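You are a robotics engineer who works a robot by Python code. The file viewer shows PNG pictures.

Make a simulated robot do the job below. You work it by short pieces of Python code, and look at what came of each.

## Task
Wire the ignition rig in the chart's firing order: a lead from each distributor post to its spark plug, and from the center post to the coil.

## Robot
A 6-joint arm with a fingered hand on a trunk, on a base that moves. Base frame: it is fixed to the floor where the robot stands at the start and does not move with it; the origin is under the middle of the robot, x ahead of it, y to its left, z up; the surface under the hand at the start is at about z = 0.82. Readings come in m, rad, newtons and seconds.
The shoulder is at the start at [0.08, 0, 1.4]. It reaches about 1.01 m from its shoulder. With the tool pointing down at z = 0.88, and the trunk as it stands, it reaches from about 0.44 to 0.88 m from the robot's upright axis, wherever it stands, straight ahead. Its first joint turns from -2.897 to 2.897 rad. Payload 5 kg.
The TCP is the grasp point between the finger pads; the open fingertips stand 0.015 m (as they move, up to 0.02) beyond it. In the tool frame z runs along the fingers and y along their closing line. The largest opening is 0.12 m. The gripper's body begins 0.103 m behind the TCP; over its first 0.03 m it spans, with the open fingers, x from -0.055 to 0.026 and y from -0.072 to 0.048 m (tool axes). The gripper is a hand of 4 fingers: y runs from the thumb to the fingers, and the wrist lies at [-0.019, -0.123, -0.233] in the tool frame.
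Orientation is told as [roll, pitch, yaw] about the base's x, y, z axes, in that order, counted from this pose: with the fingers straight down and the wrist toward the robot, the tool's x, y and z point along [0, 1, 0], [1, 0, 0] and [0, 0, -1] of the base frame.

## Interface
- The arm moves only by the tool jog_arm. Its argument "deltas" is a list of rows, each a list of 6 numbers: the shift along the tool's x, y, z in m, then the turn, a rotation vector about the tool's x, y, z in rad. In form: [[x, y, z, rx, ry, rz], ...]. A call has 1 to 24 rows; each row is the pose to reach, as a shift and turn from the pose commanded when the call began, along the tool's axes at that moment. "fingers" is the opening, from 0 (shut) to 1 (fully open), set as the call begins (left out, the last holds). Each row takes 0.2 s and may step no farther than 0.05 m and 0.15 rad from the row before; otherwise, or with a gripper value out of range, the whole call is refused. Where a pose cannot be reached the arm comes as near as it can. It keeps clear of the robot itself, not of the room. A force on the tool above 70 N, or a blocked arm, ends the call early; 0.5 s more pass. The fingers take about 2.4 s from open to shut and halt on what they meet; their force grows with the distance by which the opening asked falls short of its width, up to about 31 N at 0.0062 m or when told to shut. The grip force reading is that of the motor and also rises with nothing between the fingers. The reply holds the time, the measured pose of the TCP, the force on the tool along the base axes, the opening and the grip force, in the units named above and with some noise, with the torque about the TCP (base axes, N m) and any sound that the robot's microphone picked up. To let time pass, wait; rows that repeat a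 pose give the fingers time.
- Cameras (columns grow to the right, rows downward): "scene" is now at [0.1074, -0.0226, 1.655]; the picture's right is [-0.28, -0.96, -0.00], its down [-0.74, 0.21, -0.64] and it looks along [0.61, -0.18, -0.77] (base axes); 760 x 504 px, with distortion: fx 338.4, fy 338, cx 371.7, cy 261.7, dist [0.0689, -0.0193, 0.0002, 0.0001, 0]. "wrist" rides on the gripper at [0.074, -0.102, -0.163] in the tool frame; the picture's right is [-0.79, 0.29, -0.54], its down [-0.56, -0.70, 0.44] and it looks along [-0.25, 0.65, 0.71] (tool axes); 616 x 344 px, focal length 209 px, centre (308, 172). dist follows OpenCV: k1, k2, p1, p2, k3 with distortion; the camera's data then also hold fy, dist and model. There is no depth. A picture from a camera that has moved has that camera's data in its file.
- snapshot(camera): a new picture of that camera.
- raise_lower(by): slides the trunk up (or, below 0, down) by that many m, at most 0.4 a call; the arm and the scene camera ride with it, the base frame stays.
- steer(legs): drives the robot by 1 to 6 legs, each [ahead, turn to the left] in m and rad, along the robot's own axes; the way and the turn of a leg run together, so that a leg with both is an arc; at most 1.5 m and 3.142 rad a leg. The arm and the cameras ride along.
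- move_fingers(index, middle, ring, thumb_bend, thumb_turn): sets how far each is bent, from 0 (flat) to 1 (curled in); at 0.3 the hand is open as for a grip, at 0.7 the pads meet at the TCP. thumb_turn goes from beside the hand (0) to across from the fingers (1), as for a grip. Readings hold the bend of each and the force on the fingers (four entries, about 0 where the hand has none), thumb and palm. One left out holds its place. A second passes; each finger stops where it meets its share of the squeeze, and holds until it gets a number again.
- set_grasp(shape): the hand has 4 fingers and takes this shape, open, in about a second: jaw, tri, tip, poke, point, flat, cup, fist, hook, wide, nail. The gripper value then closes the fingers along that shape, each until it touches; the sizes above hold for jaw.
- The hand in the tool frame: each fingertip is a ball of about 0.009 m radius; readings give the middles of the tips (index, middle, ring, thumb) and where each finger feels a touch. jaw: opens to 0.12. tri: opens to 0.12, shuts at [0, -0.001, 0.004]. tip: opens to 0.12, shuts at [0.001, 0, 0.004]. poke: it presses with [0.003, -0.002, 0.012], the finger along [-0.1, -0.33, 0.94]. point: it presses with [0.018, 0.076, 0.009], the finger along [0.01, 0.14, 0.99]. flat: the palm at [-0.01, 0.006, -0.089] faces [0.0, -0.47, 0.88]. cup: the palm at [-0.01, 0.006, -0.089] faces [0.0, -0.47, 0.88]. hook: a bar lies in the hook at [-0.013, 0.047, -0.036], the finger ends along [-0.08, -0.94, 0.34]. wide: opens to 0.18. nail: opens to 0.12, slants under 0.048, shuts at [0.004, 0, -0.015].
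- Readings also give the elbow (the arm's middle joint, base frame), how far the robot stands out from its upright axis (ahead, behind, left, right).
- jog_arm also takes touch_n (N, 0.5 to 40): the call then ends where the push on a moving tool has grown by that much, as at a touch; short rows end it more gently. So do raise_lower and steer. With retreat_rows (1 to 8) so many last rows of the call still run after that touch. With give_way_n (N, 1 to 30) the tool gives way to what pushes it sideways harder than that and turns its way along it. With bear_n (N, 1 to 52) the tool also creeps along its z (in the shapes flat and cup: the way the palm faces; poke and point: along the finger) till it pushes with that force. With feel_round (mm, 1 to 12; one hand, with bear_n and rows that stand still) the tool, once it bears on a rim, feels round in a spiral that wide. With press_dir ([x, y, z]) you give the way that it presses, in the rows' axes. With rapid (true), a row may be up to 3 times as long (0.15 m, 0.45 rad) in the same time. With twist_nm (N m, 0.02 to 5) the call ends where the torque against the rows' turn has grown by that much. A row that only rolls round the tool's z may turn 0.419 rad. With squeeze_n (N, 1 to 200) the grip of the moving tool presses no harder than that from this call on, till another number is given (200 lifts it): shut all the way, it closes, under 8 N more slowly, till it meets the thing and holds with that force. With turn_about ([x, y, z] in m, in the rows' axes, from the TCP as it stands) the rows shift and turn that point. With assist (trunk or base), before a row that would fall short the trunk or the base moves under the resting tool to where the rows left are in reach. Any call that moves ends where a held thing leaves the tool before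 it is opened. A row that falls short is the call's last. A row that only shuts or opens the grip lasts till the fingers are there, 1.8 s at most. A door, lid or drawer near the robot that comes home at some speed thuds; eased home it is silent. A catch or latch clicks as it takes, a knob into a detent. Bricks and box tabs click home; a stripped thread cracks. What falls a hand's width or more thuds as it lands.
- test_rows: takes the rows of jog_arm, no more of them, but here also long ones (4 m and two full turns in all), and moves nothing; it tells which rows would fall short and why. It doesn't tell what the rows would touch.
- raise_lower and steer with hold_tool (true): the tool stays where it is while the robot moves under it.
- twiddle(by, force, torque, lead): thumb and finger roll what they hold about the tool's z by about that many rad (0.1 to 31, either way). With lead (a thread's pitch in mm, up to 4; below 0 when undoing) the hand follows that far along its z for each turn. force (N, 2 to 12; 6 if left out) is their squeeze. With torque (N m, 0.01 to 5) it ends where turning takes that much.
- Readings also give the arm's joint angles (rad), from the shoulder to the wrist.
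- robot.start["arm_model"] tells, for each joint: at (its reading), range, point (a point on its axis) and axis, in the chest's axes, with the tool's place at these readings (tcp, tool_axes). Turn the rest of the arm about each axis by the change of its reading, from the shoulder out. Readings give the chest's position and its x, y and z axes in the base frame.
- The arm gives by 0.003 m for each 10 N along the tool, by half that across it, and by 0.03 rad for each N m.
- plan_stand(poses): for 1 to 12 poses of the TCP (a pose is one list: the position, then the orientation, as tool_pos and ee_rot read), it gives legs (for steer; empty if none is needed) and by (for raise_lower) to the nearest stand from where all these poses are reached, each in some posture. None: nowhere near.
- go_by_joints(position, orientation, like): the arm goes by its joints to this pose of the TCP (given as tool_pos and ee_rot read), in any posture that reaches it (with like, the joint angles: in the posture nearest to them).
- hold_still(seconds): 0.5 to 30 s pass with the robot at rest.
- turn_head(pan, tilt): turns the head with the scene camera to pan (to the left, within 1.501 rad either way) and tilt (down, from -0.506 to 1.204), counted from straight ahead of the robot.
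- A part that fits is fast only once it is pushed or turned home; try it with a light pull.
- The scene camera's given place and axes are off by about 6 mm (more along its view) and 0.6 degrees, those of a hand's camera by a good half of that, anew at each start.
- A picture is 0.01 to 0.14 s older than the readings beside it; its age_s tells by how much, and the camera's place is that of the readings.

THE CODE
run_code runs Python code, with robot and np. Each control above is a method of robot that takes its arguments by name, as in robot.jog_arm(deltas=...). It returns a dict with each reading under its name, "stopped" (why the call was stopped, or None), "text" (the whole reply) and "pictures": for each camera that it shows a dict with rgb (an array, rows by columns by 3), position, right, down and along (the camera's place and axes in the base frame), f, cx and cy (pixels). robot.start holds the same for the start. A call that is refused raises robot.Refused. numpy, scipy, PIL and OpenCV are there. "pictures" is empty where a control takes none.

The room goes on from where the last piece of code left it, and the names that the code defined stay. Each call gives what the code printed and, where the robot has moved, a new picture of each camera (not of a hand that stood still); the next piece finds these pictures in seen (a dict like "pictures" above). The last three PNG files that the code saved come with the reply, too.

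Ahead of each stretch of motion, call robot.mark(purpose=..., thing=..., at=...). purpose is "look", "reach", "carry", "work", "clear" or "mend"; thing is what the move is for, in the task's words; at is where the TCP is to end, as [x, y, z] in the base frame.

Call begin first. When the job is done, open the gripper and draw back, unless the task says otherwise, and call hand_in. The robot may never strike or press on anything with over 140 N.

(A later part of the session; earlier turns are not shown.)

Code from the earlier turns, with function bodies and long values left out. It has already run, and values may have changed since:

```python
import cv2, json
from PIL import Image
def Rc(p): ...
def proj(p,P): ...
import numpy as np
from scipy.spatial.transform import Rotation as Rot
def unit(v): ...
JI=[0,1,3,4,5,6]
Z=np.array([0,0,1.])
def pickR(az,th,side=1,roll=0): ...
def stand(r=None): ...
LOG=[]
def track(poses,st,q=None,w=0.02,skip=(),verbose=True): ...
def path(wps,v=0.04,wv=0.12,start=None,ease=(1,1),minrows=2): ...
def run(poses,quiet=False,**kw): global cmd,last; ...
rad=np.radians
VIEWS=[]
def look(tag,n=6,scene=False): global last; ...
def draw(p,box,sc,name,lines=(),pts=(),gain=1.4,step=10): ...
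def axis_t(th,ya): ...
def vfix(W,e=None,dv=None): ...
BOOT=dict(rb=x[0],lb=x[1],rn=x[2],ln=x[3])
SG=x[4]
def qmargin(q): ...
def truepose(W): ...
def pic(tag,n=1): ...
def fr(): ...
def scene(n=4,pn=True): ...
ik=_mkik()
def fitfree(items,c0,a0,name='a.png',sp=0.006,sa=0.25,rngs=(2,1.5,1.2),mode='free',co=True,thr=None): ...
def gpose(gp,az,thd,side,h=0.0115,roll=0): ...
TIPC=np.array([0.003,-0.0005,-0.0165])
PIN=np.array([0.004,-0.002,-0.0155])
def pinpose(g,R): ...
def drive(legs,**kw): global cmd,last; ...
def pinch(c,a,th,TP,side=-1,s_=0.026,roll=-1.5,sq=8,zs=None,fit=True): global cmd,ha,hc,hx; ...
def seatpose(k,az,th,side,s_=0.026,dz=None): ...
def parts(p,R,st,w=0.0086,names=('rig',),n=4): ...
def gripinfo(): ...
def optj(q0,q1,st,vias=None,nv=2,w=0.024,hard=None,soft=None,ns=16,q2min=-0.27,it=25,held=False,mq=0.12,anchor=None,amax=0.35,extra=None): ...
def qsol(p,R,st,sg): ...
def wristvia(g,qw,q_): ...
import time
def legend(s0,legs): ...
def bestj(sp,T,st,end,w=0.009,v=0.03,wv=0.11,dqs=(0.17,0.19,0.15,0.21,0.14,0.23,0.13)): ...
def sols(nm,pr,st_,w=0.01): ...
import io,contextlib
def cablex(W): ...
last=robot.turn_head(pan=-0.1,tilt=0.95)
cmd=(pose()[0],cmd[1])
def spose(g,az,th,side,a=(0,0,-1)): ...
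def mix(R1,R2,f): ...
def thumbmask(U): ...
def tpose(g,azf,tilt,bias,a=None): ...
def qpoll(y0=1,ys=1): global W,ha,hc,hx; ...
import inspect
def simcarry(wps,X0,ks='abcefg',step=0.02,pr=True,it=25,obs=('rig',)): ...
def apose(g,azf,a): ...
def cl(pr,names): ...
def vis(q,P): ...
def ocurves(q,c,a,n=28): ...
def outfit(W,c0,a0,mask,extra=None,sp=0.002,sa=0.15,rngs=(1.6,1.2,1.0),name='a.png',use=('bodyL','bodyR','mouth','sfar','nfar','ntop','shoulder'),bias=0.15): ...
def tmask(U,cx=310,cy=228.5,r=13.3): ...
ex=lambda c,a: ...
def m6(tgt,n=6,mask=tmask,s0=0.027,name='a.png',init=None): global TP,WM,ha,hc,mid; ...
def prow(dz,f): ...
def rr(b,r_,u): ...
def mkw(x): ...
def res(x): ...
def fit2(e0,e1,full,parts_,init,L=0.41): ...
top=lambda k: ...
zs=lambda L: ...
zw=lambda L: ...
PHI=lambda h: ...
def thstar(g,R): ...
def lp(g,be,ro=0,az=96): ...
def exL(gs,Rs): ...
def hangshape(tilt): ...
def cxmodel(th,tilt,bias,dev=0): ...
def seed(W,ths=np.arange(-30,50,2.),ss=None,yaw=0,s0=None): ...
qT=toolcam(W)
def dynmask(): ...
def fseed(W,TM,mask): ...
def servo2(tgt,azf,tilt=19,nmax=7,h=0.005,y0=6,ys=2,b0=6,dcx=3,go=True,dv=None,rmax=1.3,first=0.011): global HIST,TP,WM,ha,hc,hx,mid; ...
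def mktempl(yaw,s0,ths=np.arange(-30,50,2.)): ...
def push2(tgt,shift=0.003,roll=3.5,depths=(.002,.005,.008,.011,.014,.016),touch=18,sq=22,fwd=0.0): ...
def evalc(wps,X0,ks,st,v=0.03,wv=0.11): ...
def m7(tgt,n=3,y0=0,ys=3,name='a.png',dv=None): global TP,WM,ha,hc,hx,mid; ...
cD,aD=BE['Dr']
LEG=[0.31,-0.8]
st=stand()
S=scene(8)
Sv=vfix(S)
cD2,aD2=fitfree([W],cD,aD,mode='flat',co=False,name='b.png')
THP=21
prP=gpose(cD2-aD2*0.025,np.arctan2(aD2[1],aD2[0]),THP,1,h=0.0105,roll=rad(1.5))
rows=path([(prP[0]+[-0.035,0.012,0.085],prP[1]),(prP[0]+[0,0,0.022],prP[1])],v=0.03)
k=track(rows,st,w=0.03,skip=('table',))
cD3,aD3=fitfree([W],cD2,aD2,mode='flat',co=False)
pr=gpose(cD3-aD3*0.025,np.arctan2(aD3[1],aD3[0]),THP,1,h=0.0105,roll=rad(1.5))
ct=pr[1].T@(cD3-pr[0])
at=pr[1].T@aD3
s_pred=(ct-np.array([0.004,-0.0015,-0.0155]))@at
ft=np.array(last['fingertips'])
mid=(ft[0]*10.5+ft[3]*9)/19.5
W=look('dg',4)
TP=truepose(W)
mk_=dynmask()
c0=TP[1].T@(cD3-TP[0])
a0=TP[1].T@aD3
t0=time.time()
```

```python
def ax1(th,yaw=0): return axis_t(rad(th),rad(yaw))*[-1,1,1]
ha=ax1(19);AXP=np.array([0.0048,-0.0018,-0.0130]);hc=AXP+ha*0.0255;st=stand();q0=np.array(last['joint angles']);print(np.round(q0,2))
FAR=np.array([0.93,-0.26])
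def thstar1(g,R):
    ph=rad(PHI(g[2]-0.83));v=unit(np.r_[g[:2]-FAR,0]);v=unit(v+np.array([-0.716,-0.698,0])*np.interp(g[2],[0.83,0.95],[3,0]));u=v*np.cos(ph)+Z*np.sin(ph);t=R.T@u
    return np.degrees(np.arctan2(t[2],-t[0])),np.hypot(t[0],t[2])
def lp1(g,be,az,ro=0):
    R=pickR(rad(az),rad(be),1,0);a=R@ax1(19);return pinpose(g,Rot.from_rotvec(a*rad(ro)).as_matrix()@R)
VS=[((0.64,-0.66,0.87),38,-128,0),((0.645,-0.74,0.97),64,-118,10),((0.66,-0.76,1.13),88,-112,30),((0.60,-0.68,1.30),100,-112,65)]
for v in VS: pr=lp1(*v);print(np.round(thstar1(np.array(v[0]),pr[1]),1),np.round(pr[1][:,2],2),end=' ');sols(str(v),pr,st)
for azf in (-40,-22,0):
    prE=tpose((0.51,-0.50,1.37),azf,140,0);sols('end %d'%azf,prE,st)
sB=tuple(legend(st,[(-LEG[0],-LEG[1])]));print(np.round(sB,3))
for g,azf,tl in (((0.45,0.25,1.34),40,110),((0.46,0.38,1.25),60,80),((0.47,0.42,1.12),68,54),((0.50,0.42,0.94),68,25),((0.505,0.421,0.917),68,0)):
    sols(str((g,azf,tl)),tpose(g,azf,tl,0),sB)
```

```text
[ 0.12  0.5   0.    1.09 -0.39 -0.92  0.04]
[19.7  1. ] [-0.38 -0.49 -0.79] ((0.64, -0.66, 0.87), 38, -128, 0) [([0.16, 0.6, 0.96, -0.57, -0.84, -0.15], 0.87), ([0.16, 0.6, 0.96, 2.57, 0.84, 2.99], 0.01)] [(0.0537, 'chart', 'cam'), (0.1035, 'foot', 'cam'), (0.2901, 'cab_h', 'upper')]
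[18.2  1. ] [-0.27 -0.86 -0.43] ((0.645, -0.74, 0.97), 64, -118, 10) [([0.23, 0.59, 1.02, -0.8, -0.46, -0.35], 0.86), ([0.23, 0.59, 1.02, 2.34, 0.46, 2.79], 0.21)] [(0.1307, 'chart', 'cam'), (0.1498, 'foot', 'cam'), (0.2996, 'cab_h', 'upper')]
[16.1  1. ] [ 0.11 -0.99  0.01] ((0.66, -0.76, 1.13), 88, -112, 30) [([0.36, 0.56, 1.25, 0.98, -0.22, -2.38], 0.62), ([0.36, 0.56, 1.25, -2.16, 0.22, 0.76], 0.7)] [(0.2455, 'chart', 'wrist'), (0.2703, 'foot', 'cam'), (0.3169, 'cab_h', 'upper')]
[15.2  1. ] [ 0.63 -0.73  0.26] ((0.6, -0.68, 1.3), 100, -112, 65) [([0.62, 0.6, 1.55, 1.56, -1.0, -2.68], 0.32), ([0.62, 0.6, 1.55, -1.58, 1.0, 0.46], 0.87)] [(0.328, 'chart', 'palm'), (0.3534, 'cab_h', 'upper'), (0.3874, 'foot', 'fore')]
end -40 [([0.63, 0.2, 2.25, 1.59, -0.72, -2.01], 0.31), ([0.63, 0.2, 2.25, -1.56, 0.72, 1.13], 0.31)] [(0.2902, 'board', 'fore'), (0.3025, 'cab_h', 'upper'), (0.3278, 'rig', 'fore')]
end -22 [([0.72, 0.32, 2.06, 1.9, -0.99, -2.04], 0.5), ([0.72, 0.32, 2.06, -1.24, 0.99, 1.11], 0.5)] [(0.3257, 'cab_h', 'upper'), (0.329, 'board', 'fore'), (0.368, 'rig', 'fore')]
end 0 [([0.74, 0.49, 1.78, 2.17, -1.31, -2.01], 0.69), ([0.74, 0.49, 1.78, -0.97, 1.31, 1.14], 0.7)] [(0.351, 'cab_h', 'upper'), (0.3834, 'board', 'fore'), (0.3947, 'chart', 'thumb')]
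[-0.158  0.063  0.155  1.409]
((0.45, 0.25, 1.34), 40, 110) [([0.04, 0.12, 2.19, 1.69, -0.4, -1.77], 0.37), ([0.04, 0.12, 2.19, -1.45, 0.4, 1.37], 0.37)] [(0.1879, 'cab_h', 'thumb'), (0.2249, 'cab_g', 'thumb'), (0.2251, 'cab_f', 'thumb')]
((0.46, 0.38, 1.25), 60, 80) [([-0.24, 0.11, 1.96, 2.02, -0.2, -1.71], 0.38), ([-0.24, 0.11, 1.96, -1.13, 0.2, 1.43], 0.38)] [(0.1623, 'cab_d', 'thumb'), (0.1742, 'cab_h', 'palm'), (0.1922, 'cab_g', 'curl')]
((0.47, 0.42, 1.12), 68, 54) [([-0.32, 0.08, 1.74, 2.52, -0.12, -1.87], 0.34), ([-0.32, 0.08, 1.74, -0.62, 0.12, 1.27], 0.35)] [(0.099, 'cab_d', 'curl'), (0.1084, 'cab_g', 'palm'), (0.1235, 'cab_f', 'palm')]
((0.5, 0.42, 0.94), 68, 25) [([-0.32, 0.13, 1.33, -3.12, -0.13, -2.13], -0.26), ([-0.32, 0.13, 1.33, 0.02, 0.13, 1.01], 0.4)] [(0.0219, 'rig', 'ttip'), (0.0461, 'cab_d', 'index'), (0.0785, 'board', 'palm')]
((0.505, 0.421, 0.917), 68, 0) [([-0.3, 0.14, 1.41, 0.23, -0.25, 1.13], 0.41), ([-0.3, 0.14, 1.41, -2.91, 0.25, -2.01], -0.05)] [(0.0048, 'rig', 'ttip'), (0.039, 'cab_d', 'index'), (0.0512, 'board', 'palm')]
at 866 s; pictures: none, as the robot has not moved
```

```python
for leg in ([-0.40,0],[-0.42,0.3],[-0.46,0.0],[-0.48,-0.2]):
  for zc in (1.41,):
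    sB=tuple(legend((st[0],st[1],st[2],zc),[leg]));print(leg,np.round(sB,3))
    for g,azf,tl,th in (((0.46,0.38,1.25),60,80,19),((0.50,0.42,0.94),68,25,19),((0.505,0.421,0.917),68,0,19),((0.505,0.421,0.917),68,0,45),((0.505,0.421,0.917),68,0,0)):
        kk=ik(*tpose(g,azf,tl,0,a=ax1(th)),sB,False);print('   S1',tl,th,[(np.round(u[0][JI],2).tolist(),round(float(qmargin(u[0])),2)) for u in kk if abs(u[0][4])<2.2])
    for nm,pr in (('hang-1',spose((0.35,0.52,0.68),5,20,-1)),('P0-1',seatpose('P0',0,20,-1)),('hang+1',spose((0.35,0.52,0.68),30,20,1)),('P0+1',seatpose('P0',0,20,1))):
        kk=ik(*pr,sB,False);print('  ',nm,[(np.round(u[0][JI],2).tolist(),round(float(qmargin(u[0])),2)) for u in kk])
print([l for l in LOG if 'robot x, y' in l][-1][:0]);import re
xy=np.array([[float(v) for v in re.search(r'robot x, y, heading[^\[]*\[([^\]]*)\]',l).group(1).split(',')] for l in LOG if re.search(r'robot x, y, heading[^\[]*\[([^\]]*)\]',l)]);print(np.unique(np.round(xy,1),axis=0).tolist())
```

```text
[-0.4, 0] [-0.184  0.23  -0.645  1.41 ]
   S1 80 19 [([-0.76, 0.15, 1.92, 1.9, -0.43, -1.45], 0.42), ([-0.76, 0.15, 1.92, -1.24, 0.43, 1.69], 0.42)]
   S1 25 19 [([-0.85, 0.14, 1.31, 2.04, -0.3, -1.03], 0.41), ([-0.85, 0.14, 1.31, -1.1, 0.3, 2.12], 0.41)]
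   S1 0 19 [([-0.84, 0.16, 1.39, 0.92, -0.39, 0.4], 0.43)]
   S1 0 45 [([-0.92, 0.22, 1.57, 0.11, -0.82, 0.9], 0.49)]
   S1 0 0 [([-0.83, 0.2, 1.1, 2.18, -0.44, -0.66], 0.47), ([-0.83, 0.2, 1.1, -0.96, 0.44, 2.48], 0.47)]
   hang-1 [([-1.26, 0.16, 0.75, 2.76, -0.4, 2.09], 0.1), ([-1.26, 0.16, 0.75, -0.38, 0.4, -1.05], 0.43)]
   P0-1 [([-0.56, 0.28, 1.58, 0.96, -0.94, -2.31], 0.55), ([-0.56, 0.28, 1.58, -2.18, 0.94, 0.83], 0.55)]
   hang+1 []
   P0+1 [([-1.05, 0.34, 1.37, -1.2, -1.15, 2.64], 0.37), ([-1.05, 0.34, 1.37, 1.94, 1.15, -0.51], 0.61)]
[-0.42, 0.3] [-0.233  0.188 -0.345  1.41 ]
   S1 80 19 [([-0.49, 0.24, 1.79, 1.98, -0.41, -1.55], 0.51), ([-0.49, 0.24, 1.79, -1.17, 0.41, 1.59], 0.51)]
   S1 25 19 [([-0.58, 0.25, 1.16, -0.94, 0.3, 1.95], 0.52)]
   S1 0 19 [([-0.57, 0.27, 1.24, 0.96, -0.35, 0.36], 0.54), ([-0.57, 0.27, 1.24, -2.18, 0.35, -2.78], 0.22)]
   S1 0 45 [([-0.64, 0.32, 1.42, 0.09, -0.77, 0.92], 0.59)]
   S1 0 0 [([-0.56, 0.33, 0.92, -0.82, 0.46, 2.34], 0.6)]
   hang-1 [([-0.95, 0.34, 0.47, 2.82, -0.5, 2.03], 0.05), ([-0.95, 0.34, 0.47, -0.33, 0.5, -1.11], 0.43)]
   P0-1 [([-0.31, 0.37, 1.44, 0.96, -0.88, -2.32], 0.64), ([-0.31, 0.37, 1.44, -2.18, 0.88, 0.82], 0.64)]
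   hang+1 []
   P0+1 [([-0.76, 0.45, 1.19, -1.23, -1.13, 2.71], 0.3), ([-0.76, 0.45, 1.19, 1.91, 1.13, -0.43], 0.72)]
[-0.46, 0.0] [-0.232  0.266 -0.645  1.41 ]
   S1 80 19 [([-0.67, 0.25, 1.77, 1.96, -0.52, -1.47], 0.52), ([-0.67, 0.25, 1.77, -1.19, 0.52, 1.68], 0.52)]
   S1 25 19 [([-0.75, 0.26, 1.15, 2.01, -0.4, -1.01], 0.53), ([-0.75, 0.26, 1.15, -1.13, 0.4, 2.13], 0.53)]
   S1 0 19 [([-0.75, 0.27, 1.23, 1.1, -0.45, 0.2], 0.54), ([-0.75, 0.27, 1.23, -2.04, 0.45, -2.95], 0.06)]
   S1 0 45 [([-0.82, 0.31, 1.43, 0.22, -0.79, 0.76], 0.58)]
   S1 0 0 [([-0.74, 0.34, 0.91, 2.16, -0.55, -0.66], 0.61), ([-0.74, 0.34, 0.91, -0.98, 0.55, 2.48], 0.53)]
   hang-1 [([-1.1, 0.24, 0.63, 2.49, -0.5, 2.29], 0.37), ([-1.1, 0.24, 0.63, -0.65, 0.5, -0.85], 0.51)]
   P0-1 [([-0.51, 0.42, 1.38, 1.04, -0.95, -2.42], 0.58), ([-0.51, 0.42, 1.38, -2.1, 0.95, 0.72], 0.69)]
   hang+1 []
   P0+1 [([-0.96, 0.42, 1.24, -1.19, -1.04, 2.65], 0.35), ([-0.96, 0.42, 1.24, 1.95, 1.04, -0.49], 0.69)]
[-0.48, -0.2] [-0.217  0.314 -0.845  1.41 ]
   S1 80 19 [([-0.79, 0.24, 1.79, 1.94, -0.58, -1.41], 0.51), ([-0.79, 0.24, 1.79, -1.2, 0.58, 1.73], 0.51)]
   S1 25 19 [([-0.88, 0.23, 1.18, 1.92, -0.47, -0.92], 0.5), ([-0.88, 0.23, 1.18, -1.22, 0.47, 2.22], 0.5)]
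   S1 0 19 [([-0.87, 0.25, 1.26, 1.14, -0.52, 0.14], 0.52), ([-0.87, 0.25, 1.26, -2.0, 0.52, -3.0], 0.0)]
   S1 0 45 [([-0.95, 0.29, 1.47, 0.3, -0.82, 0.67], 0.56)]
   S1 0 0 [([-0.86, 0.32, 0.94, 2.06, -0.6, -0.58], 0.59), ([-0.86, 0.32, 0.94, -1.08, 0.6, 2.56], 0.44)]
   hang-1 [([-1.22, 0.17, 0.74, 2.3, -0.52, 2.44], 0.44), ([-1.22, 0.17, 0.74, -0.84, 0.52, -0.7], 0.44)]
   P0-1 [([-0.64, 0.42, 1.37, 1.08, -1.01, -2.46], 0.54), ([-0.64, 0.42, 1.37, -2.06, 1.01, 0.68], 0.69)]
   hang+1 []
   P0+1 [([-1.09, 0.38, 1.3, -1.16, -0.99, 2.59], 0.41), ([-1.09, 0.38, 1.3, 1.99, 0.99, -0.55], 0.65)]

[[-0.2, 0.1, 0.2], [-0.1, 0.1, -0.4], [-0.1, 0.1, 0.2], [-0.1, 0.2, -0.6], [-0.0, 0.0, 0.0], [-0.0, 0.1, -0.4], [-0.0, 0.2, -0.6], [0.1, -0.0, -0.6], [0.1, 0.2, -0.0], [0.2, -0.2, -1.1], [0.3, -0.0, -0.6], [0.3, -0.0, -0.4], [0.3, 0.1, 0.2]]
at 866 s; pictures: none, as the robot has not moved
```

```python
prE=tpose((0.61,-0.63,1.36),-40,145,0);qE=qsol(*prE,st,-1);print(np.round(qE,2),np.round(q0,2))
def exL(gs,Rs):
    r=[]
    for g,R in zip(gs,Rs):
        t,k_=thstar1(g,R);h=g[2]-0.83
        r+=[(t-19)*0.15*k_,max(0,g[1]-np.interp(h,[0,0.05,0.15,0.3,0.45,0.53],[-0.58,-0.65,-0.72,-0.74,-0.70,-0.62]))*60,max(0,0.625-g[0])*40]
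    return r
best=None
for vs in ([((0.64,-0.67,0.88),(-0.45,-0.85,-0.3)),((0.65,-0.74,1.0),(-0.1,-0.55,-1.05)),((0.65,-0.75,1.15),(0.8,-0.5,-2.0)),((0.63,-0.70,1.29),(1.5,-0.85,-2.3))],):
    vias=[wristvia(np.array(g),qw,q0) for g,qw in vs];print(np.round(vias,2))
    sp,T=optj(q0,qE,st,vias=vias,w=0.01,hard={'chart':0.03},soft={'table':0.02},ns=20,extra=exL,it=25,mq=0.25)
    rows,k=bestj(sp,T,st,prE,w=0.009,v=0.035,wv=0.11)
for (p,R),q in list(zip(rows,k['qs']))[::2]: g=p+R@PIN;print(np.round(g,3),np.round(thstar1(g,R),1),np.round(R[:,2],2),np.round(q[4:],2),parts(p,R,st,names=('table',),n=1))
```

```text
[ 0.54  0.51  0.    1.72  1.77 -0.73 -2.41] [ 0.12  0.5   0.    1.09 -0.39 -0.92  0.04]
[[ 0.19  0.63  0.    0.97 -0.45 -0.85 -0.3 ]
 [ 0.3   0.59  0.    1.18 -0.1  -0.55 -1.05]
 [ 0.42  0.57  0.    1.38  0.8  -0.5  -2.  ]
 [ 0.57  0.63  0.    1.49  1.5  -0.85 -2.3 ]]
cost 3.22 in 3s
rows 30 joint margin 0.32 (22, 6) max dq 0.15 end q [ 0.54  0.51  0.    1.72  1.77 -0.73 -2.41] 
 clear [(0.0075, 'table', 'thumb', 0), (0.0198, 'chart', 'cam', 0), (0.0911, 'foot', 'cam', 1), (0.2711, 'cab_h', 'upper', 0), (0.2989, 'board', 'fore', 0), (0.3143, 'rig', 'fore', 0)]
[ 0.659 -0.588  0.833] [19.9  1. ] [-0.24 -0.29 -0.93] [-0.38 -0.92 -0.  ] [('table:itip', 4)]
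[ 0.656 -0.606  0.846] [18.3  1. ] [-0.25 -0.39 -0.88] [-0.34 -0.87 -0.22] [('table:itip', 16)]
[ 0.652 -0.629  0.863] [18.9  1. ] [-0.25 -0.52 -0.81] [-0.29 -0.81 -0.48] [('table:itip', 33)]
[ 0.649 -0.653  0.885] [18.8  0.9] [-0.22 -0.65 -0.72] [-0.23 -0.75 -0.74] [('table:itip', 54)]
[ 0.647 -0.676  0.911] [18.7  0.9] [-0.17 -0.77 -0.61] [-0.15 -0.69 -1.02] [('table:itip', 85)]
[ 0.645 -0.699  0.945] [19.   0.9] [-0.1  -0.87 -0.48] [-0.05 -0.63 -1.31] [('table:index', 120)]
[ 0.644 -0.72   0.989] [19.3  0.9] [-0.01 -0.95 -0.32] [ 0.09 -0.58 -1.62] [('table:cam', 149)]
[ 0.642 -0.734  1.049] [18.6  0.9] [ 0.07 -0.99 -0.13] [ 0.27 -0.51 -1.92] [('table:cam', 180)]
[ 0.641 -0.738  1.114] [18.7  0.9] [ 0.14 -0.99  0.02] [ 0.49 -0.48 -2.17] [('table:cam', 215)]
[ 0.643 -0.731  1.179] [19.  1.] [ 0.23 -0.96  0.14] [ 0.76 -0.52 -2.42] [('table:cam', 256)]
[ 0.645 -0.714  1.243] [19.5  1. ] [ 0.33 -0.91  0.25] [ 1.04 -0.6  -2.62] [('table:cam', 296)]
[ 0.64  -0.689  1.295] [18.4  1. ] [ 0.41 -0.86  0.31] [ 1.3  -0.66 -2.68] [('table:cam', 325)]
[ 0.631 -0.667  1.324] [18.5  1. ] [ 0.47 -0.83  0.31] [ 1.49 -0.7  -2.63] [('table:cam', 337)]
[ 0.62  -0.648  1.343] [18.4  0.9] [ 0.53 -0.8   0.29] [ 1.63 -0.72 -2.53] [('table:cam', 346)]
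[ 0.61  -0.632  1.357] [18.8  0.8] [ 0.59 -0.76  0.27] [ 1.74 -0.73 -2.43] [('table:cam', 354)]
at 866 s; pictures: none, as the robot has not moved
```

```python
robot.mark(purpose="carry",thing="last lead to plug 1",at=[0.505,0.421,0.94])
r=run([cmd]*2+rows[:1],fingers=0,squeeze_n=19);fr()
if last['grasp_force']>14 and last['gripper_width']>0.006:
    r=run(rows[1:16]);fr();rowsL=rows[16:]
W=pic('t',1);mk_=dynmask();ft=np.array(last['fingertips']);mid=(ft[0]*10.5+ft[3]*9)/19.5
hc,ha=outfit(W,hc,ha,mk_,extra=lambda c,a:[((c-a*0.026)[1]-mid[1]+0.0003)/0.0005],rngs=(2,1.3,1));gripinfo()
```

```text
t 866.8 stop None pos [ 0.6535 -0.5955  0.8193] err [-0.8  1.1 -1.3] [-0.004  0.001 -0.005] F [0.3, 0.3, -0.5] w 0.0103 gf 8.9
   {'touch': [[0.0052, 0.0059, -0.0149], None, None, [0.0032, -0.0104, -0.0162]], "joints allow a turn about the tool's z of": [1.047, -1.047]}
  fingers [7.3, 0.0, 0.1, 0.0, 7.3, 0.0] [0.0053, 0.0131, -0.0149] [0.0034, -0.0178, -0.0172] [[0.0052, 0.0059, -0.0149], None, None, [0.0032, -0.0104, -0.0162]]
mouth [-17.8  -1.   -3.3] axis [-0.917  0.053  0.396] sd [0.4 0.6 0.9] [0.6 0.8] {'bodyL': (1, 0.13), 'bodyR': (16, 0.11), 'mouth': (1, -0.99), 'sfar': (14, 0.12), 'nfar': (6, 0.11), 'ntop': (3, -0.19), 'shoulder': (2, -0.0)}
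s 25.4 off [ 1.1 -1.2  2.6] theta 23.4 yaw 3.1
at 867 s; pictures: scene, wrist, a.png
```

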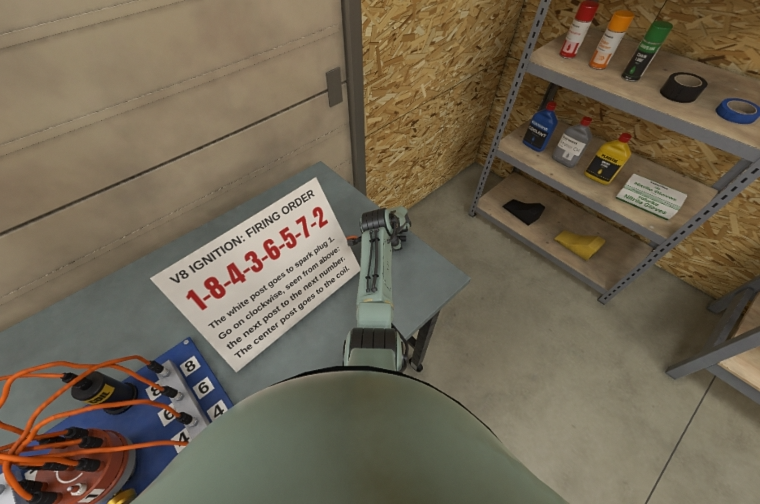

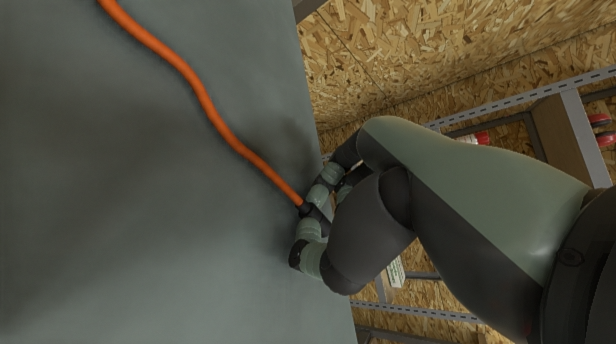

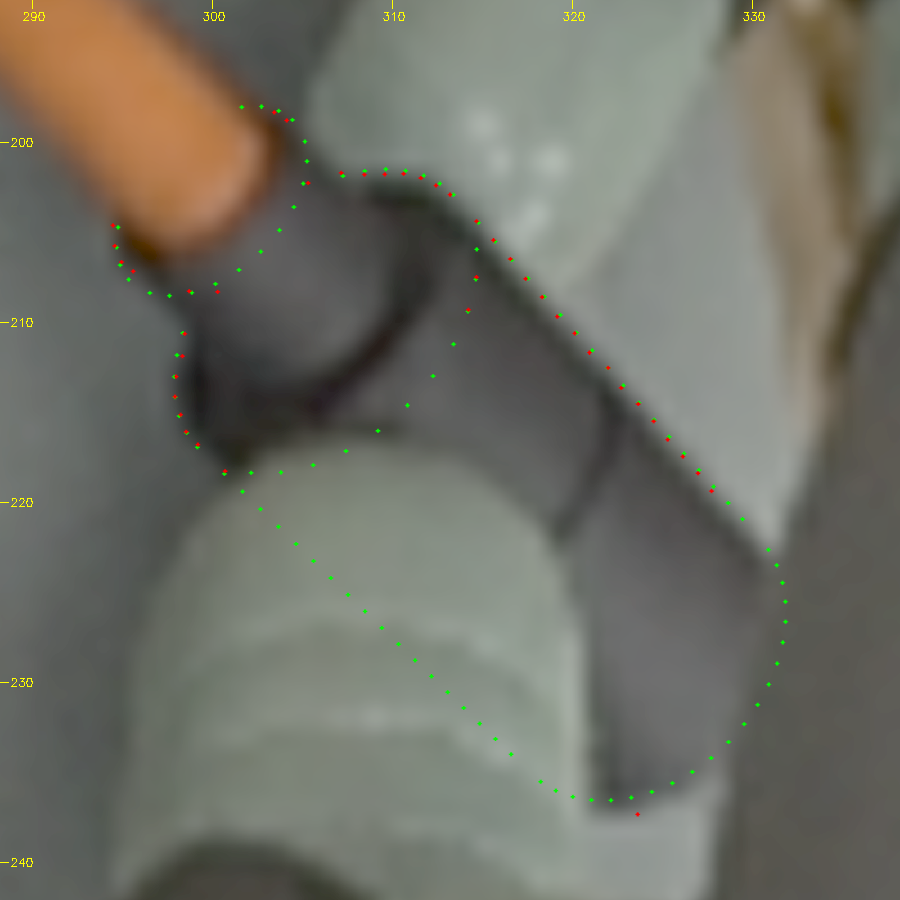

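```python
print(LOG[-1]);print(len(LOG))
def gv(l,k):
    m=re.search(k+r'[^\d\-\[]*(\[[^\]]*\]|[-\d.]+)',l);return m.group(1) if m else None
prev=None
for l in LOG:
    t=gv(l,r'\bt');g=gv(l,'grasp_force');w_=gv(l,'gripper_width')
    if t and float(t)>520 and g and (prev is None or abs(float(g)-prev)>1.5): print(t,g,w_,gv(l,'tool_pos'),gv(l,'finger forces'))
    if g: prev=float(g)
```

```text
t: 866.8
tool_pos: [0.6535, -0.5955, 0.8193]
ee_rot: [-0.386, -0.031, -0.77]
wrist_force: [0.3, 0.3, -0.5]
ft_torque: [0.0, 0.0, 0.0]
gripper_width: 0.0103
grasp_force: 8.9
shape: nail
bend: [0.74, 1.0, 1.0, 0.48, 1.0]
finger forces: [7.3, 0.0, 0.1, 0.0, 7.3, 0.0]
fingertips: [[0.0053, 0.0131, -0.0149], [-0.0108, -0.003, -0.0687], [-0.0327, -0.0049, -0.0774], [0.0034, -0.0178, -0.0172]]
touch: [[0.0052, 0.0059, -0.0149], -, -, [0.0032, -0.0104, -0.0162]]
joint angles: [0.126, 0.504, 0.0, 1.082, -0.389, -0.911, 0.005]
elbow: [0.3635, -0.2175, 1.0709]
joints allow a turn about the tool's z of: [1.047, -1.047]
trunk travel left (down, up): [-0.688, 0.152]
robot x, y, heading: [0.1381, -0.009, -0.643]
stands out: [0.834, 0.296, 0.338, 0.338]
chest position: [0.1354, -0.0114, 1.4086]
chest axes: [[0.7989, -0.6015, -0.0002], [0.6015, 0.7989, 0.0002], [0.0001, -0.0003, 1.0]]
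head pan, tilt: [-0.099, 0.949]
274
526.0 19.8 0.0098 [0.5138, 0.298, 1.3516] [18.4, 0.0, 0.0, 0.1, 18.2, 0.0]
543.7 21.9 0.0096 [0.6488, 0.2825, 0.9916] [22.3, 0.0, 0.0, 0.0, 21.5, 0.1]
545.1 0.1 0.0199 [0.6473, 0.281, 0.9919] [0.0, 0.0, 0.1, 0.0, 0.1, 0.1]
557.2 7.8 0.012 [0.4094, 0.2557, 0.7728] [6.0, 0.0, 0.0, 0.1, 6.0, 0.0]
561.0 18.2 0.009 [0.585, 0.4156, 0.9452] [15.6, 0.0, 0.1, 0.1, 15.5, 0.0]
565.4 21.3 0.0081 [0.591, 0.4161, 0.9104] [22.6, 0.1, 0.0, 0.1, 24.9, 0.1]
566.5 0.2 0.0232 [0.5908, 0.4141, 0.9133] [0.0, 0.1, 0.1, 0.0, 0.0, 0.1]
581.2 7.8 0.013 [0.8695, -0.0257, 0.8174] [8.3, 0.1, 0.1, 0.1, 5.8, 0.0]
583.8 3.7 0.0115 [0.961, 0.0586, 0.8423] [2.9, 0.0, 0.0, 0.0, 3.1, 0.0]
588.3 6.7 0.0103 [1.0039, -0.2653, 1.3061] [6.9, 0.1, 0.0, 0.0, 7.9, 0.0]
592.8 4.9 0.0103 [0.8705, 0.069, 1.6256] [9.1, 0.1, 0.0, 0.1, 8.8, 0.0]
601.6 11.0 0.0098 [0.5068, 0.314, 1.2935] [9.7, 0.0, 0.0, 0.0, 9.3, 0.1]
605.0 19.0 0.0093 [0.5527, 0.3247, 1.0709] [28.1, 0.1, 0.0, 0.0, 27.4, 0.0]
614.8 23.5 0.0094 [0.5528, 0.3247, 1.071] [24.1, 0.1, 0.0, 0.1, 23.9, 0.0]
617.0 8.3 0.0094 [0.5276, 0.3184, 1.103] [14.0, 0.0, 0.0, 0.0, 14.7, 0.0]
624.0 23.7 0.0093 [0.5573, 0.3235, 1.0729] [19.6, 0.0, 0.0, 0.0, 19.2, 0.0]
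626.4 11.6 0.0097 [0.6145, 0.2948, 1.0265] [11.7, 0.0, 0.0, 0.1, 11.2, 0.0]
636.1 15.7 0.0099 [0.6171, 0.2985, 0.9978] [15.4, 0.0, 0.1, 0.1, 15.8, 0.0]
637.8 24.4 0.0094 [0.6185, 0.2993, 0.9893] [23.9, 0.0, 0.0, 0.0, 22.6, 0.0]
638.9 0.3 0.0183 [0.6175, 0.2973, 0.9898] [0.1, 0.0, 0.0, 0.0, 0.8, 0.0]
651.7 7.9 0.0114 [0.4058, 0.2305, 0.7653] [7.2, 0.0, 0.1, 0.1, 7.5, 0.0]
655.5 18.6 0.0085 [0.5924, 0.1026, 0.9374] [17.4, 0.0, 0.0, 0.0, 17.6, 0.0]
659.4 22.3 0.0075 [0.5912, 0.1046, 0.9118] [22.6, 0.0, 0.1, 0.0, 19.5, 0.1]
661.4 24.1 0.0081 [0.5925, 0.1008, 0.9055] [30.4, 0.0, 0.1, 0.0, 22.9, 0.0]
662.5 0.0 0.0244 [0.5915, 0.101, 0.9074] [0.0, 0.1, 0.1, 0.1, 0.0, 0.0]
680.7 8.2 0.0087 [1.0876, -0.093, 0.8268] [7.1, 0.1, 0.1, 0.1, 6.7, 0.1]
681.6 0.1 0.0211 [1.0876, -0.0932, 0.829] [0.1, 0.1, 0.1, 0.1, 0.0, 0.0]
686.6 8.0 0.0118 [1.0839, -0.0904, 0.8212] [10.4, 0.0, 0.1, 0.1, 7.3, 0.0]
691.5 5.0 0.0098 [1.0641, -0.1366, 1.2986] [9.4, 0.0, 0.0, 0.0, 9.9, 0.0]
707.3 0.0 0.0259 [0.5214, -0.04, 0.8236] [0.0, 0.0, 0.1, 0.0, 0.0, 0.1]
711.2 8.4 0.0117 [0.5209, -0.0344, 0.8138] [6.7, 0.0, 0.0, 0.1, 6.6, 0.1]
716.0 18.8 0.0108 [0.5023, 0.2768, 1.3017] [16.2, 0.1, 0.1, 0.0, 16.4, 0.1]
731.4 21.7 0.0099 [0.5902, 0.289, 0.9921] [20.4, 0.1, 0.0, 0.0, 20.9, 0.2]
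735.7 0.1 0.0185 [0.5874, 0.283, 0.9878] [0.1, 0.0, 0.0, 0.0, 0.0, 0.0]
749.3 8.4 0.0102 [0.4068, 0.3431, 0.7361] [6.7, 0.0, 0.0, 0.0, 6.6, 0.0]
754.5 18.8 0.0084 [0.7191, 0.0671, 1.042] [18.8, 0.0, 0.1, 0.0, 18.2, 0.0]
763.9 21.9 0.009 [0.7246, 0.1093, 0.9083] [28.9, 0.1, 0.0, 0.0, 27.0, 0.0]
766.4 0.2 0.0169 [0.7241, 0.1122, 0.9085] [0.0, 0.1, 0.1, 0.1, 0.8, 0.1]
783.1 7.9 0.0109 [1.0362, 0.029, 0.8157] [9.4, 0.0, 0.0, 0.0, 7.2, 0.1]
787.5 18.9 0.0096 [1.0361, 0.2415, 1.1758] [17.9, 0.1, 0.0, 0.0, 17.6, 0.0]
828.0 21.7 0.0081 [0.5123, 0.0964, 0.907] [26.1, 0.1, 0.1, 0.0, 20.8, 0.0]
829.4 0.0 0.021 [0.5096, 0.0964, 0.9076] [0.3, 0.0, 0.0, 0.1, 0.0, 0.0]
840.4 8.3 0.0116 [0.4012, -0.0606, 0.6732] [6.3, 0.0, 0.0, 0.1, 6.3, 0.0]
845.4 18.9 0.0095 [0.5889, 0.234, 1.0192] [17.4, 0.0, 0.0, 0.0, 18.0, 0.0]
849.3 21.8 0.0091 [0.5921, 0.2322, 0.9899] [22.4, 0.1, 0.0, 0.0, 19.9, 0.1]
850.4 0.1 0.0172 [0.593, 0.2304, 0.9916] [0.0, 0.0, 0.0, 0.1, 0.5, 0.0]
865.8 3.7 0.0116 [0.655, -0.5909, 0.8181] [5.7, 0.0, 0.1, 0.1, 3.9, 0.0]
866.8 8.9 0.0103 [0.6535, -0.5955, 0.8193] [7.3, 0.0, 0.1, 0.0, 7.3, 0.0]
at 867 s; pictures: none, as the robot has not moved
```

```python
last=robot.hold_still(seconds=0.5);g_=last['grasp_force'];print(g_,last['finger forces'],last['gripper_width'])
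SQ=19 if g_>15 else float(min(38,round(19*18/g_)));print(SQ)
r=run(rows[1:4],fingers=0,squeeze_n=SQ);fr()
W=pic('t',2);mk_=dynmask();ft=np.array(last['fingertips']);mid=(ft[0]*10.5+ft[3]*9)/19.5
hc,ha=outfit(W,hc,ha,mk_,extra=lambda c,a:[((c-a*0.026)[1]-mid[1]+0.0003)/0.0005],rngs=(2,1.3,1));gripinfo()
```

```text
8.5 [7.5, 0.0, 0.0, 0.1, 7.5, 0.0] 0.0103
38.0
t 868.4 stop None pos [ 0.6488 -0.6295  0.8406] err [-1.5 -0.8 -2.5] [ 0.003  0.006 -0.003] F [0.2, 0.1, -0.6] w 0.0098 gf 13.4
   {'touch': [[0.0075, 0.0059, -0.0151], None, None, [0.0034, -0.0096, -0.0162]], "joints allow a turn about the tool's z of": [1.222, -1.047]}
  fingers [18.4, 0.0, 0.1, 0.0, 18.5, 0.0] [0.0086, 0.0119, -0.0154] [0.0018, -0.017, -0.0174] [[0.0075, 0.0059, -0.0151], None, None, [0.0034, -0.0096, -0.0162]]
mouth [-17.6   2.   -4.2] axis [-0.911  0.155  0.382] sd [0.3 0.4 0.6] [0.4 0.6] {'bodyL': (1, -0.0), 'bodyR': (17, 0.14), 'sfar': (14, 0.18), 'nfar': (8, 0.05), 'ntop': (4, -0.05), 'shoulder': (3, -0.09)}
s 26.1 off [ 0.8 -0.6  2.1] theta 22.7 yaw 8.9
at 869 s; pictures: scene, wrist, a.png
```

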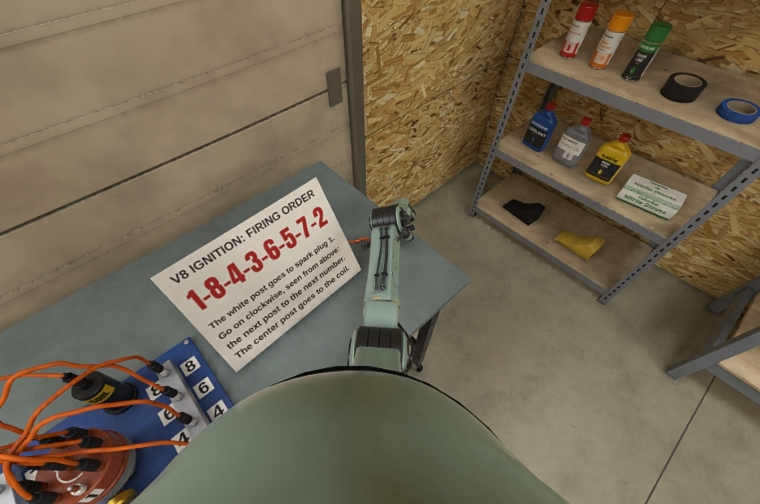

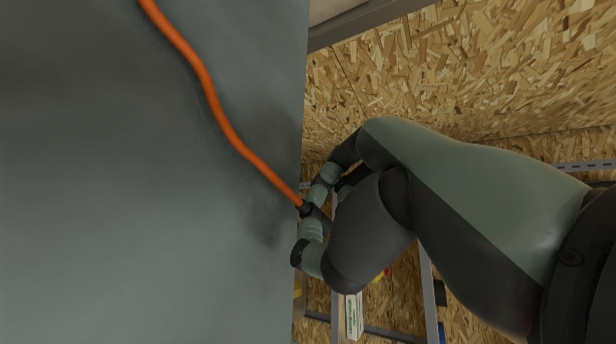

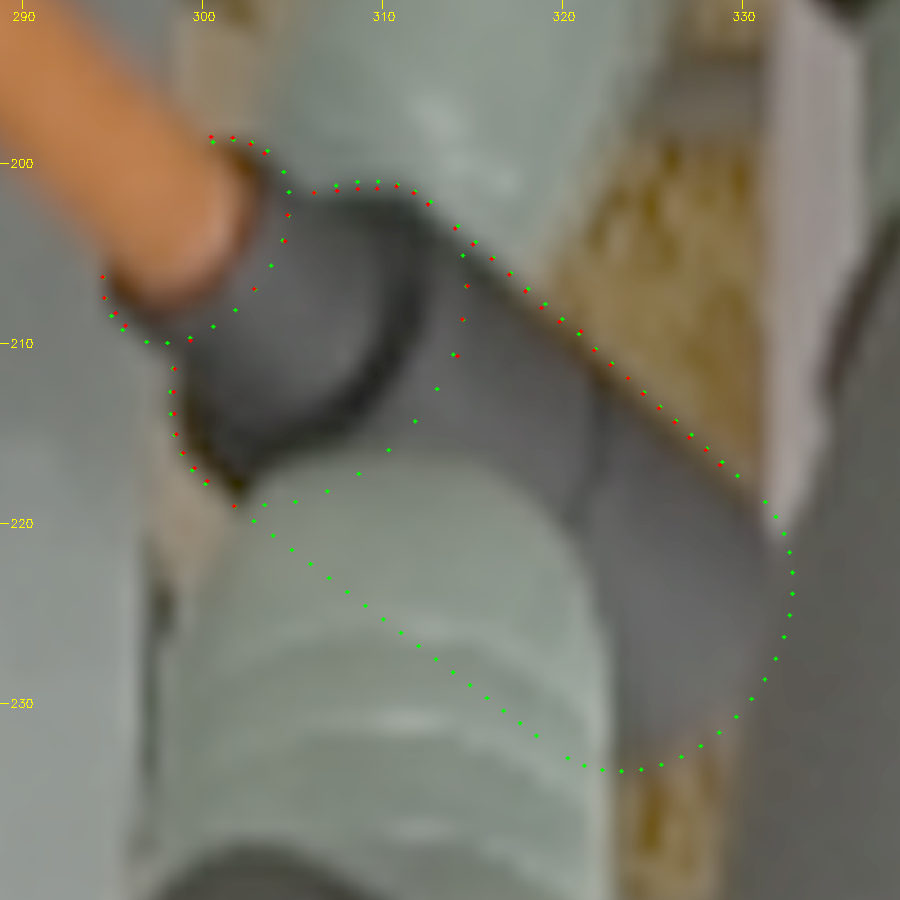

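```python
def ofit(W,name=None,init=None,s0=0.026):
    global hc,ha,mid
    ft=np.array(last['fingertips']);mid=(ft[0]*10.5+ft[3]*9)/19.5;c0,a0=init or (hc,ha)
    with contextlib.redirect_stdout(io.StringIO()): hc,ha=outfit(W,c0,a0,dynmask(),extra=lambda c,a:[((c-a*0.026)[1]-mid[1]+0.0003)/0.0005,((c-mid)@a-s0)/0.0015],rngs=(2,1.3,1),name=name)
    return np.degrees(np.arctan2(ha[2],-ha[0]))
r=run(rows[4:17],quiet=True);W=pic('t',1);print(last['t'],last['grasp_force'],last['finger forces']);Wt1=W
r=run(rows[17:]);fr();W=pic('t',1);ofit(W,'a.png');gripinfo();TST=[Wt1,W]
```

```text
871.8 14.4 [13.6, 0.1, 0.1, 0.0, 13.2, 0.0]
t 874.8 stop None pos [ 0.6171 -0.638   1.3672] err [ 1.2  1.6 -1. ] [-0.004  0.005 -0.002] F [0.0, 0.4, -0.1] w 0.0096 gf 14.2
   {'touch': [[0.0044, 0.006, -0.0144], None, None, [0.0027, -0.0101, -0.0162]], "joints allow a turn about the tool's z of": [0.873, -1.92]}
  fingers [14.5, 0.0, 0.0, 0.0, 14.1, 0.0] [0.0054, 0.0125, -0.0157] [0.003, -0.0185, -0.0164] [[0.0044, 0.006, -0.0144], None, None, [0.0027, -0.0101, -0.0162]]
s 25.0 off [ 1.3 -0.6  2.7] theta 27.2 yaw 7.3
at 875 s; pictures: scene, wrist, a.png
```

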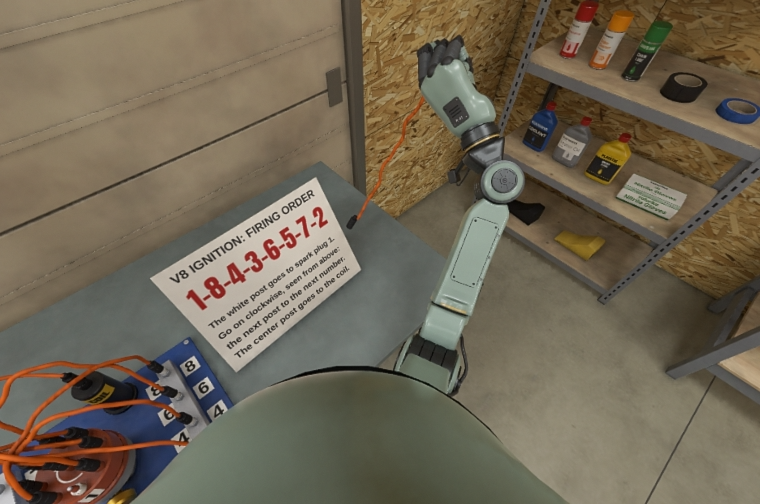

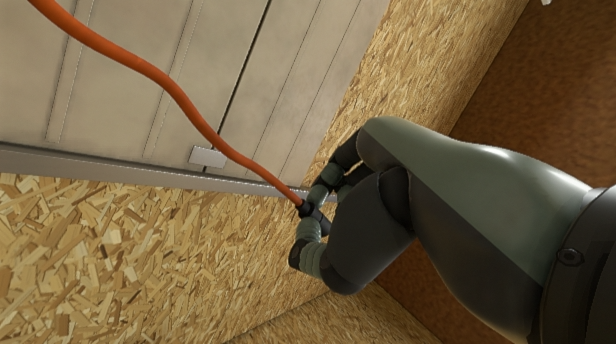

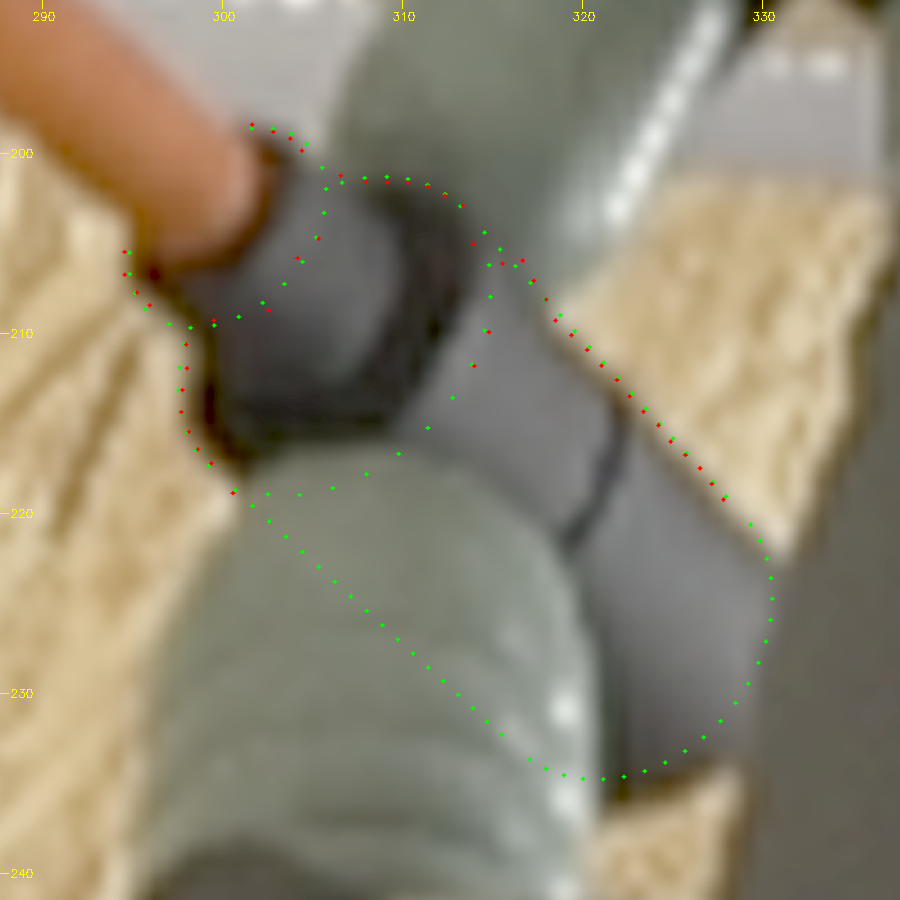

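```python
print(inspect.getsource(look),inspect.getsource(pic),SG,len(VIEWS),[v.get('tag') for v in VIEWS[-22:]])
FQ=qT['f'];RQ=Rc(qT);PQ=qT['position']
tst=np.array([[0.0,0,-0.01],[-0.02,0.003,0]]);print(proj(qT,tst),(lambda c:c[:,:2]/c[:,2:]*FQ+[qT['cx'],qT['cy']])((tst-PQ)@RQ),[k for k in qT if k not in('rgb','last')])
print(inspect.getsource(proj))
```

```text
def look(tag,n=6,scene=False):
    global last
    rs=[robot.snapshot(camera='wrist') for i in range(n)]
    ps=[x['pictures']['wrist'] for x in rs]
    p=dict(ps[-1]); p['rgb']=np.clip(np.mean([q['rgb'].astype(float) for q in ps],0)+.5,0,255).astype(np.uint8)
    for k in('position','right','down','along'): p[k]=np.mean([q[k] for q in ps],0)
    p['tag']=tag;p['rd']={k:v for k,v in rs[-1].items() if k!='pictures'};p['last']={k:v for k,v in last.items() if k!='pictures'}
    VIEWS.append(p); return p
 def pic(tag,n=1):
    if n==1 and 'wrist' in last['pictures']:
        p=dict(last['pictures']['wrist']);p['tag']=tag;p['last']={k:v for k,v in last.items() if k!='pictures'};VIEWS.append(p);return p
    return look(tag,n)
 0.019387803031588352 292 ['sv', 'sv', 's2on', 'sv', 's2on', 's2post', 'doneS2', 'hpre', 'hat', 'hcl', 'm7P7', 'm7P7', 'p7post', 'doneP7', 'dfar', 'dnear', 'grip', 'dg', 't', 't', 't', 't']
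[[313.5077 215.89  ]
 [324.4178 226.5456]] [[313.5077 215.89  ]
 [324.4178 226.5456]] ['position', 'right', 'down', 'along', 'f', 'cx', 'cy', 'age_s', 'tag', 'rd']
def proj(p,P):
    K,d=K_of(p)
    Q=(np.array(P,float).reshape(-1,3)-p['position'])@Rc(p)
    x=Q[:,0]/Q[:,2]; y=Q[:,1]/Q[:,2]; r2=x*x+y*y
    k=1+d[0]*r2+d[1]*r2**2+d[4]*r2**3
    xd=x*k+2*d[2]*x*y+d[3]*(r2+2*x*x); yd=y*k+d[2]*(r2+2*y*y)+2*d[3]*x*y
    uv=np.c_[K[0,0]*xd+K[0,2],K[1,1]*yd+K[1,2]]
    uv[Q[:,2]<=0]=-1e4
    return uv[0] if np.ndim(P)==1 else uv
at 875 s; pictures: none, as the robot has not moved
```

```python
def pj(P): c=(P-PQ)@RQ;return c[...,:2]/c[...,2:]*FQ+[qT['cx'],qT['cy']]
def feat1(c,a):
    "model points, outward normals (px) and kinds: 0 silhouette, 1 seam, 2 cable junction"
    B=BOOT;v=PQ-(c-a*0.025);e1=unit(v-a*(v@a));e2=np.cross(a,e1);L=B['lb']+B['ln'];dist=np.linalg.norm(v-a*(v@a));tb=np.degrees(np.arccos(B['rb']/dist))
    sp=[(s_,B['rb'],t,0,0) for t in(tb,-tb) for s_ in np.linspace(0.002,0.031,13)]+[(s_,B['rn'],t,0,0) for t in(88,-88) for s_ in (0.039,0.0405,0.042)]
    sp+=[(B['lb'],B['rb'],t,0,1) for t in np.r_[np.linspace(95,135,5),-np.linspace(95,135,5)]]+[(0,B['rb'],t,0,1) for t in np.linspace(-80,80,19)]
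    sp+=[(SG,B['rb'],t,1,1) for t in np.linspace(-70,70,15)]+[(L,0.0040,t,2,1) for t in np.linspace(-65,65,7)]
    A=np.array(sp);t=np.radians(A[:,2])[:,None];rad_=np.cos(t)*e1+np.sin(t)*e2;P=c-a*A[:,:1]+A[:,1:2]*rad_;U=pj(P)
    T=pj(P+np.where(A[:,4:]>0,np.cross(a,rad_),a)*1e-4)-U;N=np.c_[T[:,1],-T[:,0]];N/=np.linalg.norm(N,axis=1)[:,None];N*=np.sign(((U-pj(c-a*A[:,:1]))*N).sum(1))[:,None]
    return U,N,A[:,3].astype(int)
def mkt1(A,s0,ths=np.arange(-12,67,3.),yaws=np.arange(-6,16,3.)):
    T=[(th,ya,ax1(th,ya)) for th in ths for ya in yaws];F=[feat1(A+a*s0,a) for _,_,a in T]
    return dict(T=T,U=np.array([f[0] for f in F],np.float32),N=np.array([f[1] for f in F],np.float32),K=F[0][2],A=A,s0=s0)
def smp(I,P):
    sh=P.shape[:-1];P=P.reshape(-1,2).astype(np.float32);n=len(P);m=-n%1000;P=np.vstack([P,np.zeros((m,2),np.float32)]).reshape(-1,1000,2)
    return cv2.remap(I,P[...,0],P[...,1],cv2.INTER_CUBIC if n<5000 else cv2.INTER_LINEAR,borderMode=cv2.BORDER_REPLICATE).reshape(-1,3)[:n].reshape(*sh,3)
def escore(I,U,N,K,h=0.7):
    a,b=smp(I,U+N*h),smp(I,U-N*h);s=np.abs(a-b).mean(-1)+0.25*(a-b).mean(-1);k1=K==1;k2=K==2
    U1,N1=U[...,k1,:],N[...,k1,:];s[...,k1]=(smp(I,U1+N1*1.2)+smp(I,U1-N1*1.2)-2*smp(I,U1)).mean(-1)*1.2
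    s[...,k2]=((b-a)[...,k2,:]@np.array([1,0,-1],np.float32))*0.8;return s
def mask1(ft):
    t=np.array(ft[3]);u=pj(t);r=0.0105/np.linalg.norm(t-PQ)*FQ*1.03+0.9
    return lambda U:(np.hypot(U[...,0]-u[0],U[...,1]-u[1])<r)|((U[...,1]>u[1])&(np.abs(U[...,0]-u[0])<r))|(U[...,0]>335.2-(U[...,1]-208)*0.27-1.0)
SHF=np.array([(x,y) for x in(-1.4,-0.7,0,0.7,1.4) for y in(-1.4,-0.7,0,0.7,1.4)],np.float32)
def fit1(W,TM,name=None,y0=4,ys=5,pr=True):
    I=(255*(W['rgb']/255.)**0.7).astype(np.float32);ft=np.array(W['last']['fingertips']);mk=mask1(ft);K=TM['K'];md=(ft[0]*10.5+ft[3]*9)/19.5
    U=TM['U'][:,None]+SHF[None,:,None];N=np.broadcast_to(TM['N'][:,None],U.shape);s=np.clip(escore(I,U,N,K),0,45);s=np.where(mk(U),14,s).sum(-1)-np.array([((t[1]-y0)/ys)**2*6 for t in TM['T']])[:,None]
    i,j=np.unravel_index(s.argmax(),s.shape);th,ya,a=TM['T'][i];A0=TM['A'];sh=(RQ[:,0]*SHF[j,0]+RQ[:,1]*SHF[j,1])*0.19/FQ
    def fn(x): a=ax1(x[3],x[4]);return x[:3]+a*TM['s0'],a
    x=np.r_[A0+sh,th,ya];los=unit(A0-PQ)
    for rg in (1.2,0.9):
        U,N,_=feat1(*fn(x));ts=np.arange(-rg,rg+0.01,0.1);P=U[None]+ts[:,None,None]*N[None];sc=escore(I,P,np.broadcast_to(N,P.shape),K,0.5);jj=sc.argmax(0);ok=(jj>0)&(jj<len(ts)-1)&(sc.max(0)>6)&~mk(U);E=U+ts[jj][:,None]*N
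        def res(x):
            c,a=fn(x);return np.r_[((((feat1(c,a)[0]-E)*N).sum(1)-0.1*(K==0))/0.3)[ok],(x[:3]-A0)/0.0015,np.full(3,(x[:3]-A0)@los/0.001),np.full(2,(x[1]-md[1]+0.0005)/0.001),(x[4]-y0)/ys]
        for it in range(3):
            r=res(x);st_=np.array([1e-5]*3+[0.02]*2);J=np.array([(res(x+np.eye(5)[k]*st_[k])-r)/st_[k] for k in range(5)]).T;w=np.ones(len(r));w[:ok.sum()]=1/(1+(r[:ok.sum()]/1.5)**2);x=x-np.linalg.solve(J.T@(J*w[:,None]),J.T@(w*r))
    c,a=fn(x)
    if pr: print('seed',th,ya,'-> th %.1f yaw %.1f'%(x[3],x[4]),'A',np.round(x[:3]*1000,1),'mouth',np.round(c*1000,1),'n',int(ok.sum()),'rms %.2f'%np.sqrt(np.mean(r[:ok.sum()]**2)*0.09))
    W['fit']=(feat1(c,a)[0],E[ok]);return c,a
def show1(Ws,name='a.png',sc=9):
    ims=[draw(v,(288,190,338,244),sc,None,pts=[(v['fit'][0],(0,255,0)),(v['fit'][1],(255,0,0))],gain=1.7) for v in Ws];ims+=[ims[0]*0]*(-len(ims)%3);Image.fromarray(np.vstack([np.hstack(ims[i:i+3]) for i in range(0,len(ims),3)])).save(name)
AXP=np.array([0.0052,-0.0020,-0.0135]);T1=mkt1(AXP,0.0255);tv=VIEWS[-5:]
t0=time.time()
for v in tv: c_,a_=fit1(v,T1)
print((time.time()-t0)/5)
v8=[v for v in VIEWS if v.get('tag')=='m6S8'][0];fit1(v8,mkt1(np.array([0.004,-0.0022,-0.016]),0.027));show1(tv+[v8])
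```

```text
seed 21.0 0.0 -> th 20.5 yaw 0.6 A [  5.1  -2.3 -13.3] mouth [-18.8  -2.   -4.4] n 45 rms 0.16
seed 21.0 0.0 -> th 20.6 yaw 0.2 A [  5.3  -2.2 -13.1] mouth [-18.5  -2.1  -4.1] n 46 rms 0.15
seed 18.0 6.0 -> th 20.7 yaw 7.2 A [  5.4  -1.6 -13.4] mouth [-18.2   1.6  -4.4] n 44 rms 0.20
seed 21.0 0.0 -> th 22.8 yaw -0.5 A [  5.5  -2.3 -13. ] mouth [-18.   -2.5  -3.2] n 47 rms 0.26
seed 21.0 0.0 -> th 21.5 yaw 2.3 A [  5.6  -2.3 -13.2] mouth [-18.1  -1.3  -3.9] n 46 rms 0.25
0.12937383651733397
seed 45.0 6.0 -> th 45.4 yaw 8.2 A [  3.9  -2.  -16. ] mouth [-14.9   1.8   3.1] n 40 rms 0.27
at 875 s; pictures: a.png
```

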